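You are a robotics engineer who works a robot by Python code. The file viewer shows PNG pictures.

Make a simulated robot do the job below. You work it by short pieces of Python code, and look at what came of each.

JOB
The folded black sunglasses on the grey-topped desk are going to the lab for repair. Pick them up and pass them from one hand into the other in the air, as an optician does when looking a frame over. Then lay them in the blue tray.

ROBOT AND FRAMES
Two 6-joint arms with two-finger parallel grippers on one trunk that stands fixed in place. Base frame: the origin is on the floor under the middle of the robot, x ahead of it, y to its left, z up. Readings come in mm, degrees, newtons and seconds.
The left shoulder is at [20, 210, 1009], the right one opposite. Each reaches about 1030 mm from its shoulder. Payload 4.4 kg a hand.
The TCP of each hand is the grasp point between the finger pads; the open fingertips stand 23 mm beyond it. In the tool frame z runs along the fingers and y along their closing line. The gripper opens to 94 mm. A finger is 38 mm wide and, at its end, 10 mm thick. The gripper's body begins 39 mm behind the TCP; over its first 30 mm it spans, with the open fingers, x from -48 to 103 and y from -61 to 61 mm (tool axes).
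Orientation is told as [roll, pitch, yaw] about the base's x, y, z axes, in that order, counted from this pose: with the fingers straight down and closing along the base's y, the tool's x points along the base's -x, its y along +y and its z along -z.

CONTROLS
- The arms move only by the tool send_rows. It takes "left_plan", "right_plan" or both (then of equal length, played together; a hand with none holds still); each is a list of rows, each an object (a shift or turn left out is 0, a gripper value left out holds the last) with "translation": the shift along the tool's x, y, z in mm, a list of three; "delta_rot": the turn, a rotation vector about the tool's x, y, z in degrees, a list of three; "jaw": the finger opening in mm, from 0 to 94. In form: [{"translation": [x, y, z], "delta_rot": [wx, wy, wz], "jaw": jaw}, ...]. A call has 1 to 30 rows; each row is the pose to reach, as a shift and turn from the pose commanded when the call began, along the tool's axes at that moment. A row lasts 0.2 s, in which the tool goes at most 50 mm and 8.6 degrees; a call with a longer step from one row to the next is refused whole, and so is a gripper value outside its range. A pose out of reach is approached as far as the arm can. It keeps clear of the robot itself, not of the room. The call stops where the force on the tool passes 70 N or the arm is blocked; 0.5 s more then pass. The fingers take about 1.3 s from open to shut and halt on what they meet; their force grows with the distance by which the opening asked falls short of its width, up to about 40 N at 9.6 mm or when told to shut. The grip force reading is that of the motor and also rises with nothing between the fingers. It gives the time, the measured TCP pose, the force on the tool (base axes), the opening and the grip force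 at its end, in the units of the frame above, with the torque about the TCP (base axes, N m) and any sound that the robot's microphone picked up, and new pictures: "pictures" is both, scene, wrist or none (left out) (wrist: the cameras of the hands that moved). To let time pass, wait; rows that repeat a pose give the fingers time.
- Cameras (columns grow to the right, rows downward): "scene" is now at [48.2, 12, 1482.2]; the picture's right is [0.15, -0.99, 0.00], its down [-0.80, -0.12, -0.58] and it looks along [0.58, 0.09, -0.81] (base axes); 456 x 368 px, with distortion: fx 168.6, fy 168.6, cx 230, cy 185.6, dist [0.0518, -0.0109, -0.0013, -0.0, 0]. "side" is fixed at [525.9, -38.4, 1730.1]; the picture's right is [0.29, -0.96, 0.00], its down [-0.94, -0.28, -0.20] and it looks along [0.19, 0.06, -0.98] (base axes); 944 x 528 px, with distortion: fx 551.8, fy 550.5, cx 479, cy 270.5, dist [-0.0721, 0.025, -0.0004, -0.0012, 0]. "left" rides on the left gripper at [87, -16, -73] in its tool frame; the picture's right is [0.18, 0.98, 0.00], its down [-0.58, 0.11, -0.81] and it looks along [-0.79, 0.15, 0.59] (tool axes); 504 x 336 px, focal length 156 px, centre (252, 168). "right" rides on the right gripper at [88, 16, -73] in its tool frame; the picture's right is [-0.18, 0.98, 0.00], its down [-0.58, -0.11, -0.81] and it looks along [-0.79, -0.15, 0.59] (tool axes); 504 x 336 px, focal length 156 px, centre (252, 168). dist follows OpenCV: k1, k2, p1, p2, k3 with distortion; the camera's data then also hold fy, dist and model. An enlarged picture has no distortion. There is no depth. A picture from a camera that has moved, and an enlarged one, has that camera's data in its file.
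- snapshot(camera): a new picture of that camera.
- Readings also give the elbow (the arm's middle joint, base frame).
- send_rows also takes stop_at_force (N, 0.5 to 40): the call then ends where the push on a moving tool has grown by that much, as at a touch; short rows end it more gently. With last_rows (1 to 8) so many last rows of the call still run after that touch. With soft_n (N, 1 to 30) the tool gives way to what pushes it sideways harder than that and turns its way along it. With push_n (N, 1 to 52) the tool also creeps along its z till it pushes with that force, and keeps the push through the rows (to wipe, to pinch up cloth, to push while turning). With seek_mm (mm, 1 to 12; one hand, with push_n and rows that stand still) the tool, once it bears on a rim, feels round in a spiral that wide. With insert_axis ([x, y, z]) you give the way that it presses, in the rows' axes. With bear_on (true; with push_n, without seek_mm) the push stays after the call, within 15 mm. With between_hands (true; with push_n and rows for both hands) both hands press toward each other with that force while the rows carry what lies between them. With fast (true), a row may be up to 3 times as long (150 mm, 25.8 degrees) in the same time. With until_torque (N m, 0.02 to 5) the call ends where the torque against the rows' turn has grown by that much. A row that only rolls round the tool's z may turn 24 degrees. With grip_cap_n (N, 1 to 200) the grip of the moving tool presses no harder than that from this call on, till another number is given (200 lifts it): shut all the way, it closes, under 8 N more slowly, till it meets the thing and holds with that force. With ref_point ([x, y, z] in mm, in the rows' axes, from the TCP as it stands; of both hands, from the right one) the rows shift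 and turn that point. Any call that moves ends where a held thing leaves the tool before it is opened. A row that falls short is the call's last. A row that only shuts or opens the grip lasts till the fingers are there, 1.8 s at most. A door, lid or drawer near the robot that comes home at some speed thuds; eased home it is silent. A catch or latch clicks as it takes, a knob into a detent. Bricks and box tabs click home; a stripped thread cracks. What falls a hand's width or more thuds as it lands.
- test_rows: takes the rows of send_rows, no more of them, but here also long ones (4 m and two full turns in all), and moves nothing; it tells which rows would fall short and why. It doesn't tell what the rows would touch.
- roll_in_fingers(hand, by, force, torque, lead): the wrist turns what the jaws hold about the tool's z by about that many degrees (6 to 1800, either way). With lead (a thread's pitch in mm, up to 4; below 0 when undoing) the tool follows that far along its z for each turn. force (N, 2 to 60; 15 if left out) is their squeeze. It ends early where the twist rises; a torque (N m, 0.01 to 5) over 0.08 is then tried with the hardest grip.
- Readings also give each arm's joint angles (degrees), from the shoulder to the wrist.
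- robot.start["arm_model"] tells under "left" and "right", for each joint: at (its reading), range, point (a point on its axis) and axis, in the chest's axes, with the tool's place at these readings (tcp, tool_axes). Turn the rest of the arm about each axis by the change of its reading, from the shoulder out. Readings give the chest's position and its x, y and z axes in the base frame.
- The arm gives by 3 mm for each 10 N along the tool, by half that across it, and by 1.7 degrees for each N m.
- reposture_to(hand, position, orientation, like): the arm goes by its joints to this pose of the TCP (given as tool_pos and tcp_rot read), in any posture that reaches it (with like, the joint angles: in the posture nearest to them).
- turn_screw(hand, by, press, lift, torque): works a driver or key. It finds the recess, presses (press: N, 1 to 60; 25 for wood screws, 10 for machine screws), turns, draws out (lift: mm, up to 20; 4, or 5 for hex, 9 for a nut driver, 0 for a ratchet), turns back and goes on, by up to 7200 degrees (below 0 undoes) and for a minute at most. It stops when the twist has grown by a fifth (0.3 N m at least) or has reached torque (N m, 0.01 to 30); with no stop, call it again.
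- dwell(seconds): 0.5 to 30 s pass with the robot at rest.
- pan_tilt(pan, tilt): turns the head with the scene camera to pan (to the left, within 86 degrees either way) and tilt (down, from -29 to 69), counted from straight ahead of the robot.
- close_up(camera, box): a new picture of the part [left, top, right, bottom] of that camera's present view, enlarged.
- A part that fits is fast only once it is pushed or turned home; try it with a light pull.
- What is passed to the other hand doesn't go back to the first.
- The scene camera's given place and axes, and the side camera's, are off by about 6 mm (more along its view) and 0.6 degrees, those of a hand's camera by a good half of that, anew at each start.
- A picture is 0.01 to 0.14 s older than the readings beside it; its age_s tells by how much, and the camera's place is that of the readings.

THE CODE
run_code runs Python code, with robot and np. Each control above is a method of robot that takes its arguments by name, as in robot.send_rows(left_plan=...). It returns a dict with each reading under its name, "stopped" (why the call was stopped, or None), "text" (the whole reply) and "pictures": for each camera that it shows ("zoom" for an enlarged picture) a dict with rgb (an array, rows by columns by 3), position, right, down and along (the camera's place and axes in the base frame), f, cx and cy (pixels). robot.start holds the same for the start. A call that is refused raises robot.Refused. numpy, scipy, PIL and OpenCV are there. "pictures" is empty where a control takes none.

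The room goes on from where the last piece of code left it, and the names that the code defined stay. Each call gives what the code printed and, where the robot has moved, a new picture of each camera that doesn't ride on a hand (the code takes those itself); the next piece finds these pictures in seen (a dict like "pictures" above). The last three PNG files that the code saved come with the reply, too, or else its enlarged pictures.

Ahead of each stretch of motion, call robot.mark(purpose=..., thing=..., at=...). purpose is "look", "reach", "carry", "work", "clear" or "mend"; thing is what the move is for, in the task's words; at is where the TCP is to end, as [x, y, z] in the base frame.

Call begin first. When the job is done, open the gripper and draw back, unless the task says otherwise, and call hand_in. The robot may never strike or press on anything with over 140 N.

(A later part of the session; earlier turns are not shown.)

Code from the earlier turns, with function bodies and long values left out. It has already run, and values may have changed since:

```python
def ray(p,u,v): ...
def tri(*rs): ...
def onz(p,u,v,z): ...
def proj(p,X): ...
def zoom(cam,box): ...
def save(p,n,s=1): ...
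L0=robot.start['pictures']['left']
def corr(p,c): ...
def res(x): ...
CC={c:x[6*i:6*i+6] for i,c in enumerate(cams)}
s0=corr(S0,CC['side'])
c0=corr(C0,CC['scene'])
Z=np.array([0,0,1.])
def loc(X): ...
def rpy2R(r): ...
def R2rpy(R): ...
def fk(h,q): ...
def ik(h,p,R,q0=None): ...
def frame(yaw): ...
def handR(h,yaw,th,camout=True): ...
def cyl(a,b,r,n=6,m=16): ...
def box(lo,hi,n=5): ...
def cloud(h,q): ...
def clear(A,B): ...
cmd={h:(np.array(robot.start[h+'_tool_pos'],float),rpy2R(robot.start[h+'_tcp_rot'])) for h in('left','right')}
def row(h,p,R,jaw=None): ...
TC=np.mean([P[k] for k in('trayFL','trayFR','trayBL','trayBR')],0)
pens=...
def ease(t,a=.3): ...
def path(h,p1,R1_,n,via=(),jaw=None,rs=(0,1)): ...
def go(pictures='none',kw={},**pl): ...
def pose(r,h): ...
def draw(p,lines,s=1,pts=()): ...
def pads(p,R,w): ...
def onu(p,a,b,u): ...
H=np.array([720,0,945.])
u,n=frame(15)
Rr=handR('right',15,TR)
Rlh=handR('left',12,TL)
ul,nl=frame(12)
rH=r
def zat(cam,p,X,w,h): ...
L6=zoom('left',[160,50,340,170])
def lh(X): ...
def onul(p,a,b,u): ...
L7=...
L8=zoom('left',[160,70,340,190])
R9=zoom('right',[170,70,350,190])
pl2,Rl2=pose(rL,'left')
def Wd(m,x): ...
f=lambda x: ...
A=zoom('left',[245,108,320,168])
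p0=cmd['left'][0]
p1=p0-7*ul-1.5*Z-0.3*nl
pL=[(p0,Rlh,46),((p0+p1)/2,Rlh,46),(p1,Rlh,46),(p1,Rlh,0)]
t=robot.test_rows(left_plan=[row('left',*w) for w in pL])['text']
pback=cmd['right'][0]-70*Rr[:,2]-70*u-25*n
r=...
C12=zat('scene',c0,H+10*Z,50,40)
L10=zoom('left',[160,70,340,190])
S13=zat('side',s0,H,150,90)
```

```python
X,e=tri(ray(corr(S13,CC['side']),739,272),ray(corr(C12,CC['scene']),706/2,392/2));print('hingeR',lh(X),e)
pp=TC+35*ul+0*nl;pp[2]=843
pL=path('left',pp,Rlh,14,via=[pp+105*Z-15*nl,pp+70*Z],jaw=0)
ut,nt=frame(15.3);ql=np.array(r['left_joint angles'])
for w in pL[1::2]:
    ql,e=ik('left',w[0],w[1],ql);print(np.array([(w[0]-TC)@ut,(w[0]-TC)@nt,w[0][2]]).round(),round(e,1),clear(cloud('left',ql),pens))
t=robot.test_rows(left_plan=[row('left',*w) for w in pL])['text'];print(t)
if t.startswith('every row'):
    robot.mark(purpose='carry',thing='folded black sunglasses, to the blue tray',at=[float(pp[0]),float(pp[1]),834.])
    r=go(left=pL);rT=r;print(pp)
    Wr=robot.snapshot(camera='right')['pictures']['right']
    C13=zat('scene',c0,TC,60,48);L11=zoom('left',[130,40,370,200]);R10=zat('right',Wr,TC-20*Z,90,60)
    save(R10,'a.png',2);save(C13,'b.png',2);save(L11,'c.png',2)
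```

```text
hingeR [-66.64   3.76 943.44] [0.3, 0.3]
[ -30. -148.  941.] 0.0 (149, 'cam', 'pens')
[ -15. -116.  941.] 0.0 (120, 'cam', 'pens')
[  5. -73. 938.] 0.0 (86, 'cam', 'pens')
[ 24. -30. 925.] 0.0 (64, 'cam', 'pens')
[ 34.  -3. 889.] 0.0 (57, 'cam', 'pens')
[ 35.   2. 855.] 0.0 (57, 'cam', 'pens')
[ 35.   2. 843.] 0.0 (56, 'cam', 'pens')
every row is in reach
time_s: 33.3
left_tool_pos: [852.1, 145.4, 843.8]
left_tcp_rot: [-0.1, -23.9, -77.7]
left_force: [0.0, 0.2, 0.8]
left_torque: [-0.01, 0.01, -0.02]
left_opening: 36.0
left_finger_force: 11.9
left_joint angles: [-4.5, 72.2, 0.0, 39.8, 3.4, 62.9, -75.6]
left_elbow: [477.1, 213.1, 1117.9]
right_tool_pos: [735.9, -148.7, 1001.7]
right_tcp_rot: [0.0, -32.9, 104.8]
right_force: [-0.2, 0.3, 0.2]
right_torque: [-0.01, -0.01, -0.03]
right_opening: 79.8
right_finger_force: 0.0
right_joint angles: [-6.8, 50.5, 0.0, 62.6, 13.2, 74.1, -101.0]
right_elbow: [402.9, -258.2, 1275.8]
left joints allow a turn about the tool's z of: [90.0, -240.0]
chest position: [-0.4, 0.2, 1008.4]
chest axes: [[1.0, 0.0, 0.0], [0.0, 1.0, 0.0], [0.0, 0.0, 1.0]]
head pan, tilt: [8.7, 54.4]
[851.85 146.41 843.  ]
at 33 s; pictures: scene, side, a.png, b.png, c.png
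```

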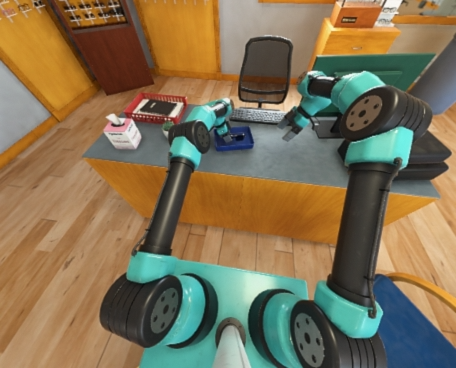

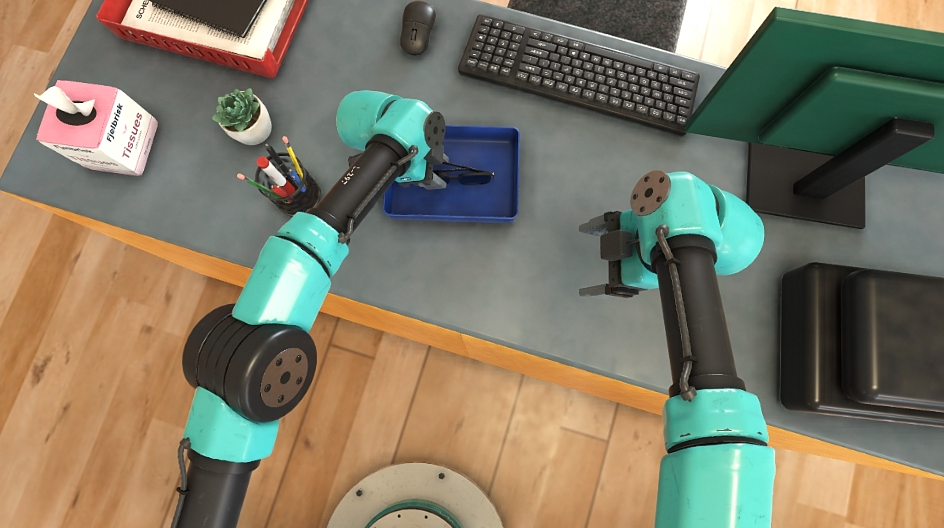

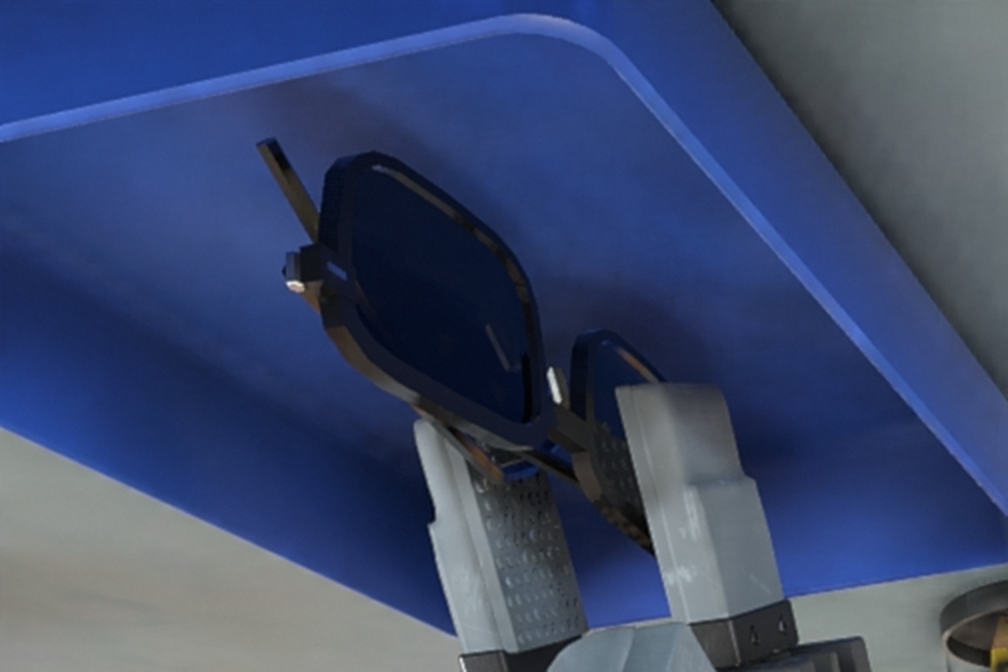

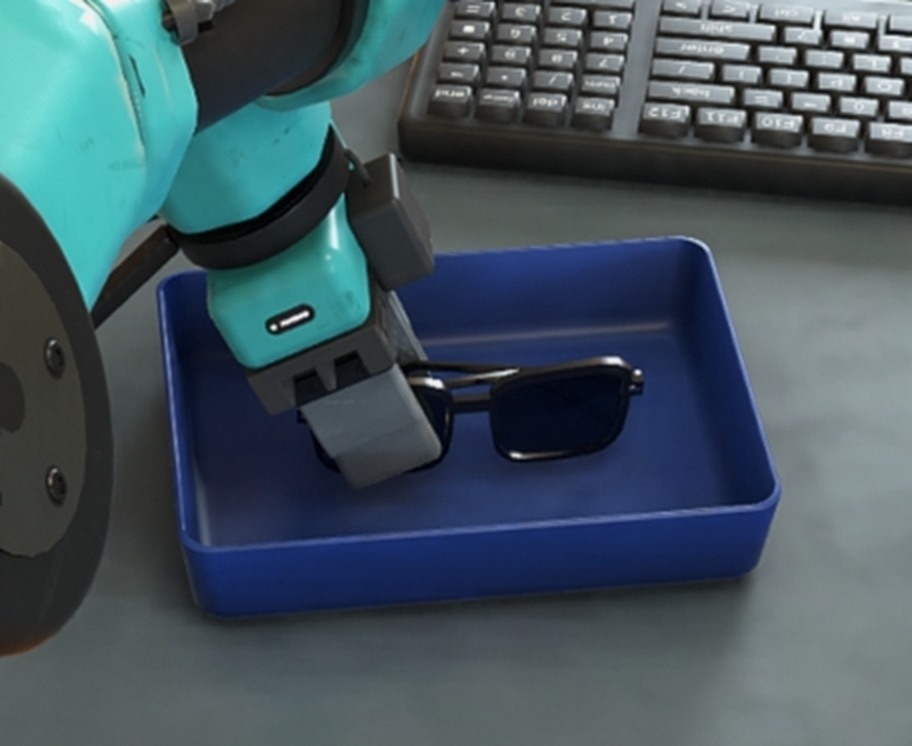

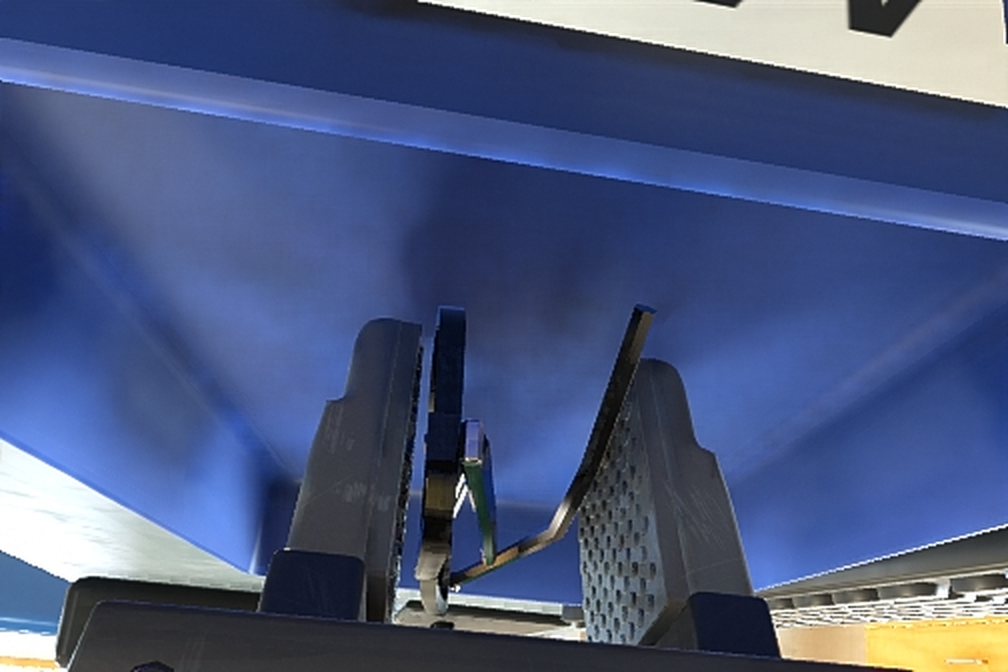

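```python
p0=cmd['left'][0]
dz=[2,4,5.5,6.5,7.5,8.5,9.5,10.5,11.5,12.5,13.5,14.5]
r=go(left=[(p0-d_*Z,Rlh,0) for d_ in dz],kw=dict(stop_at_force=2));print(r['stopped'])
C13=zat('scene',c0,TC,60,48);L11=zoom('left',[130,40,370,200]);R10=zat('right',Wr,TC-20*Z,90,60)
save(R10,'a.png',2);save(C13,'b.png',2);save(L11,'c.png',2)
```

```text
time_s: 35.3
left_tool_pos: [852.6, 147.2, 835.4]
left_tcp_rot: [-0.1, -23.9, -77.7]
left_force: [0.3, -0.9, 0.3]
left_torque: [0.05, -0.01, 0.0]
left_opening: 36.0
left_finger_force: 11.6
left_joint angles: [-4.2, 72.7, 0.0, 39.9, 3.4, 62.4, -75.9]
left_elbow: [480.1, 211.6, 1115.8]
right_tool_pos: [736.0, -148.6, 1001.7]
right_tcp_rot: [0.0, -32.9, 104.8]
right_force: [-0.4, -0.4, 0.8]
right_torque: [-0.05, -0.01, -0.03]
right_opening: 79.8
right_finger_force: 0.0
right_joint angles: [-6.8, 50.5, 0.0, 62.6, 13.2, 74.1, -101.0]
right_elbow: [402.9, -258.2, 1275.8]
left joints allow a turn about the tool's z of: [90.0, -240.0]
chest position: [-0.4, 0.2, 1008.4]
chest axes: [[1.0, 0.0, 0.0], [0.0, 1.0, 0.0], [0.0, 0.0, 1.0]]
head pan, tilt: [8.7, 54.4]
stopped in row 8 (left hand): the force on the tool changed by as much as was asked; the commanded pose now lies on the row's line, as far along as the tool got
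stopped in row 8 (left hand): the force on the tool changed by as much as was asked; the commanded pose now lies on the row's line, as far along as the tool got
at 35 s; pictures: scene, side, a.png, b.png, c.png
```

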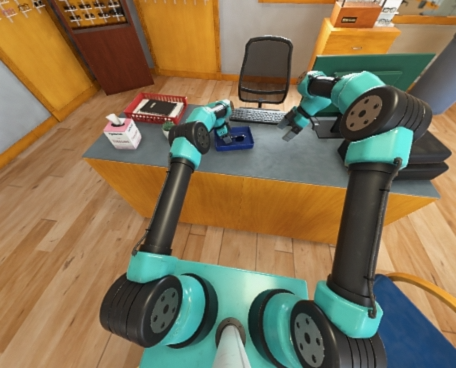

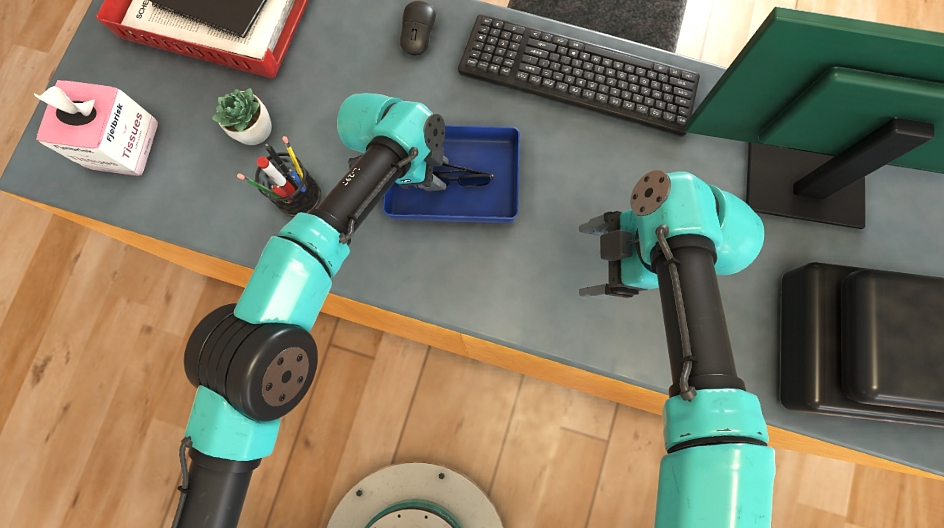

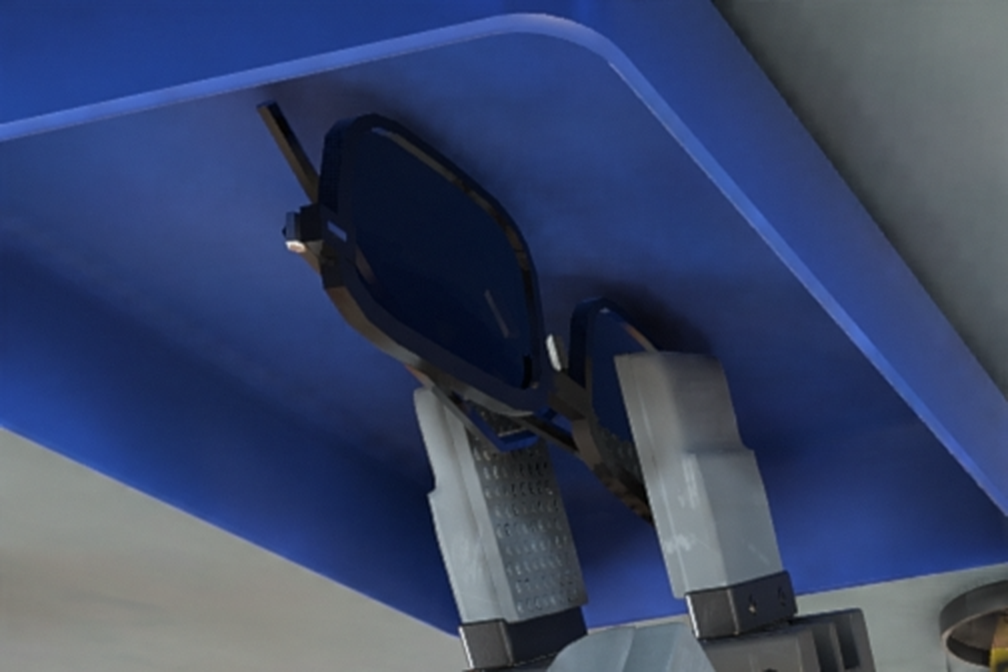

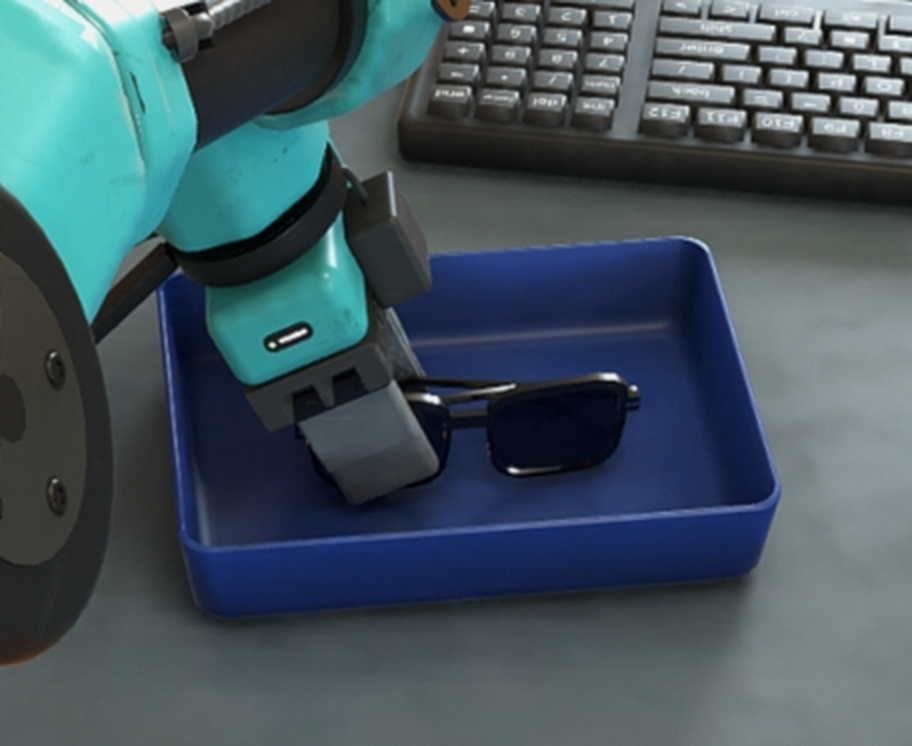

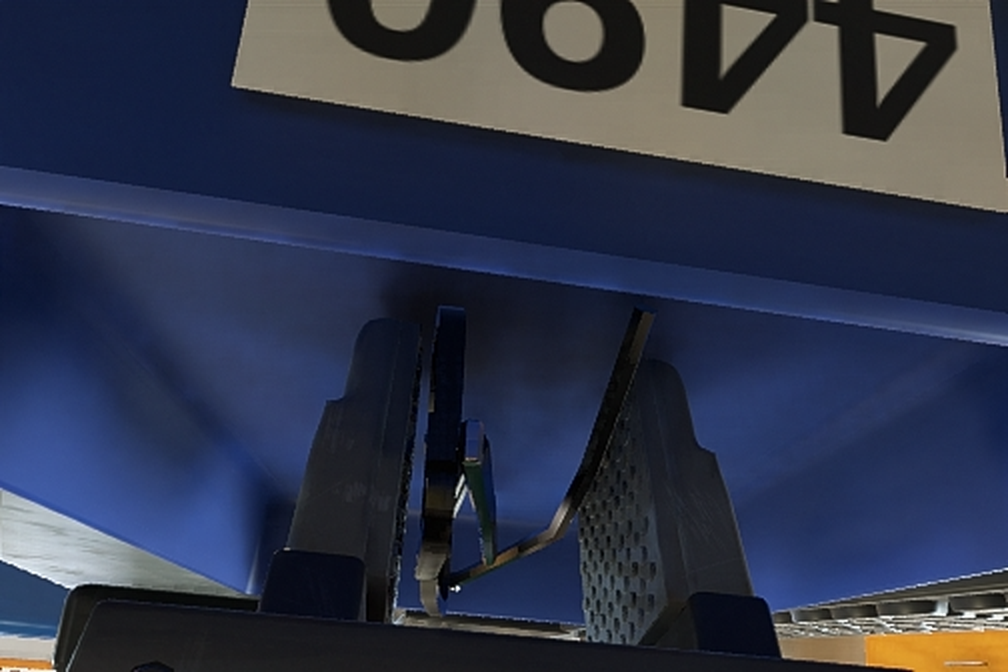

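```python
p0,Rc=cmd['left'];pe=p0+np.array([-100,-5,165.])
robot.mark(purpose='clear',thing='folded black sunglasses, in the blue tray',at=[float(v) for v in pe])
pL=path('left',pe,Rc,11,via=[p0+110*Z+8*ul]);ql=np.array(r['left_joint angles'])
cs=[]
for w in pL:
    ql,e=ik('left',w[0],w[1],ql);cs.append(clear(cloud('left',ql),pens)[0])
print(cs)
r=go(left=[(p0,Rc,42),(p0,Rc,64)])
if r['stopped'] is None and r['left_opening']>58 and min(cs)>35:
    r=go(left=pL)
C14=zat('scene',c0,TC,60,48);S14=zoom('side',[200,80,560,280]);R11=zat('right',Wr,TC-20*Z,120,80)
save(R11,'a.png',2);save(C14,'b.png',2);save(S14,'c.png')
```

```text
[56, 55, 53, 49, 46, 42, 37, 41, 49, 57, 60]
time_s: 36.3
left_tool_pos: [852.6, 147.2, 835.4]
left_tcp_rot: [-0.1, -23.9, -77.7]
left_force: [0.3, -0.1, -0.6]
left_mean force: [0.12, -0.15, 0.15]
left_torque: [0.0, 0.0, 0.01]
left_opening: 63.8
left_finger_force: 0.0
left_joint angles: [-4.2, 72.7, 0.0, 39.9, 3.4, 62.4, -75.9]
left_elbow: [480.1, 211.6, 1115.8]
right_tool_pos: [736.0, -148.7, 1001.7]
right_tcp_rot: [0.0, -32.9, 104.8]
right_force: [0.7, -0.2, 0.3]
right_mean force: [0.02, 0.11, 0.21]
right_torque: [0.02, 0.02, 0.02]
right_opening: 79.8
right_finger_force: 0.1
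right_joint angles: [-6.8, 50.5, 0.0, 62.6, 13.2, 74.1, -101.0]
right_elbow: [402.9, -258.2, 1275.8]
left joints allow a turn about the tool's z of: [90.0, -240.0]
chest position: [-0.4, 0.2, 1008.4]
chest axes: [[1.0, 0.0, 0.0], [0.0, 1.0, 0.0], [0.0, 0.0, 1.0]]
head pan, tilt: [8.7, 54.4]
time_s: 39.0
left_tool_pos: [753.8, 142.7, 999.8]
left_tcp_rot: [-0.1, -23.9, -77.7]
left_force: [0.5, 0.1, 0.3]
left_torque: [-0.01, -0.02, -0.02]
left_opening: 63.8
left_finger_force: 0.0
left_joint angles: [-9.5, 47.4, 0.0, 70.7, 3.0, 56.6, -70.7]
left_elbow: [389.2, 252.0, 1299.0]
right_tool_pos: [735.9, -148.6, 1001.7]
right_tcp_rot: [0.0, -32.9, 104.8]
right_force: [-0.5, 0.2, -0.1]
right_torque: [-0.03, 0.01, 0.0]
right_opening: 79.8
right_finger_force: 0.0
right_joint angles: [-6.8, 50.5, 0.0, 62.6, 13.2, 74.1, -101.0]
right_elbow: [402.9, -258.2, 1275.8]
left joints allow a turn about the tool's z of: [100.0, -240.0]
chest position: [-0.4, 0.2, 1008.4]
chest axes: [[1.0, 0.0, 0.0], [0.0, 1.0, 0.0], [0.0, 0.0, 1.0]]
head pan, tilt: [8.7, 54.4]
at 39 s; pictures: scene, side, a.png, b.png, c.png
```

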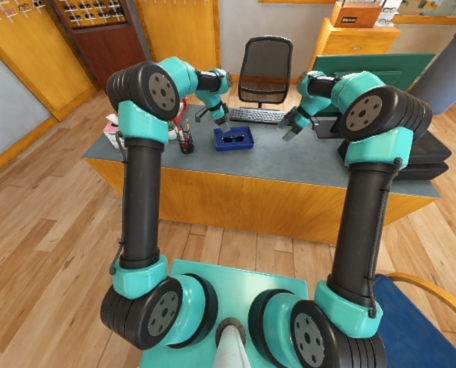

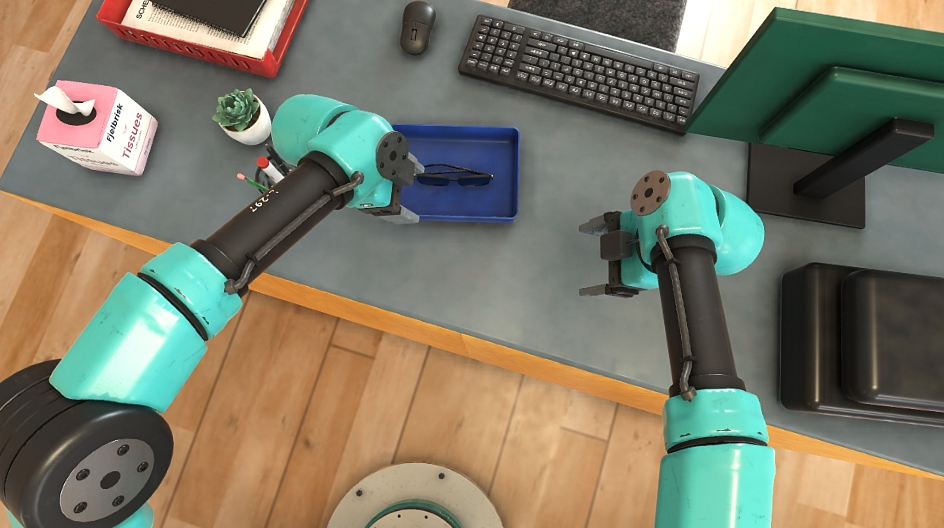

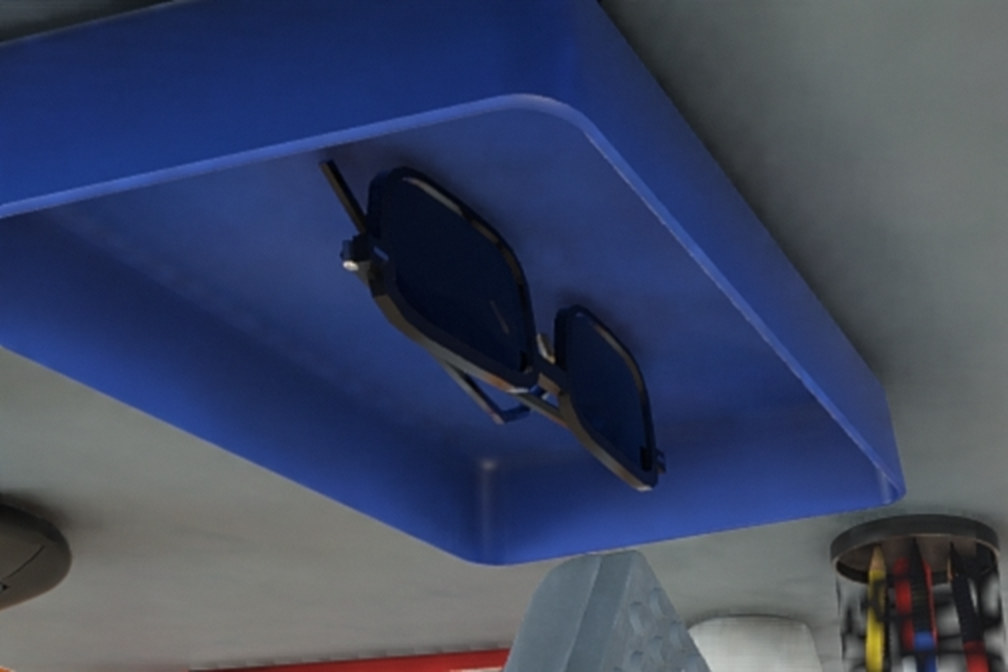

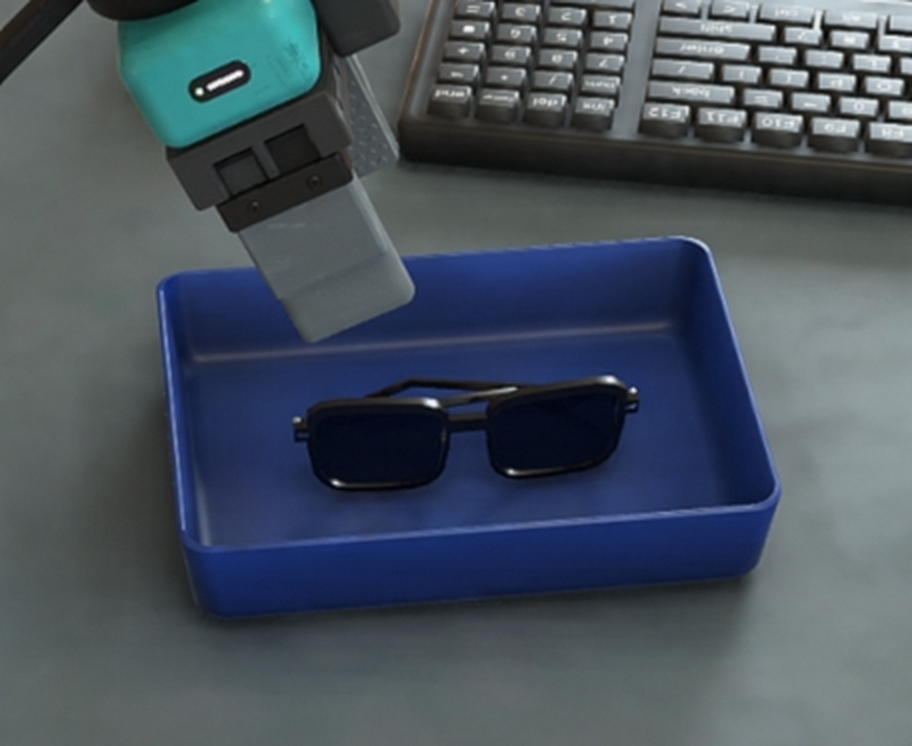

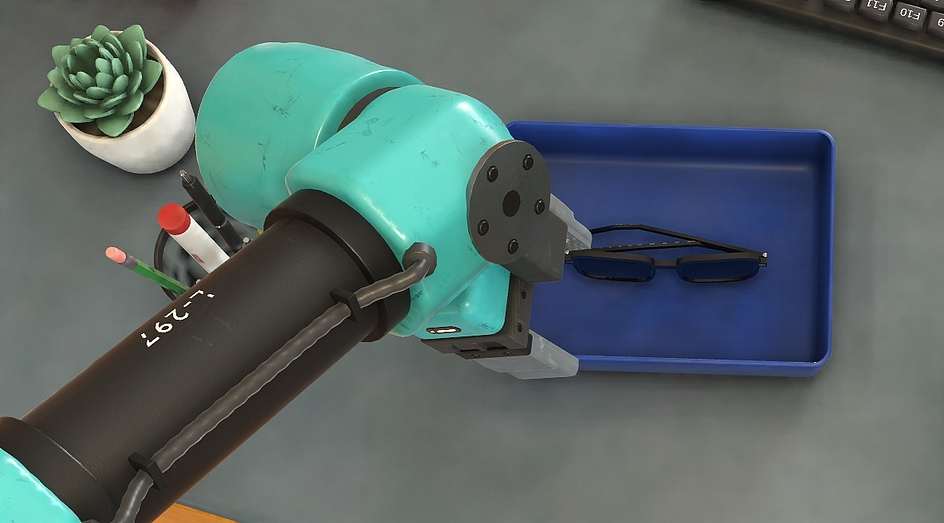

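Request:
hand_in()

```text
Handed in.
```

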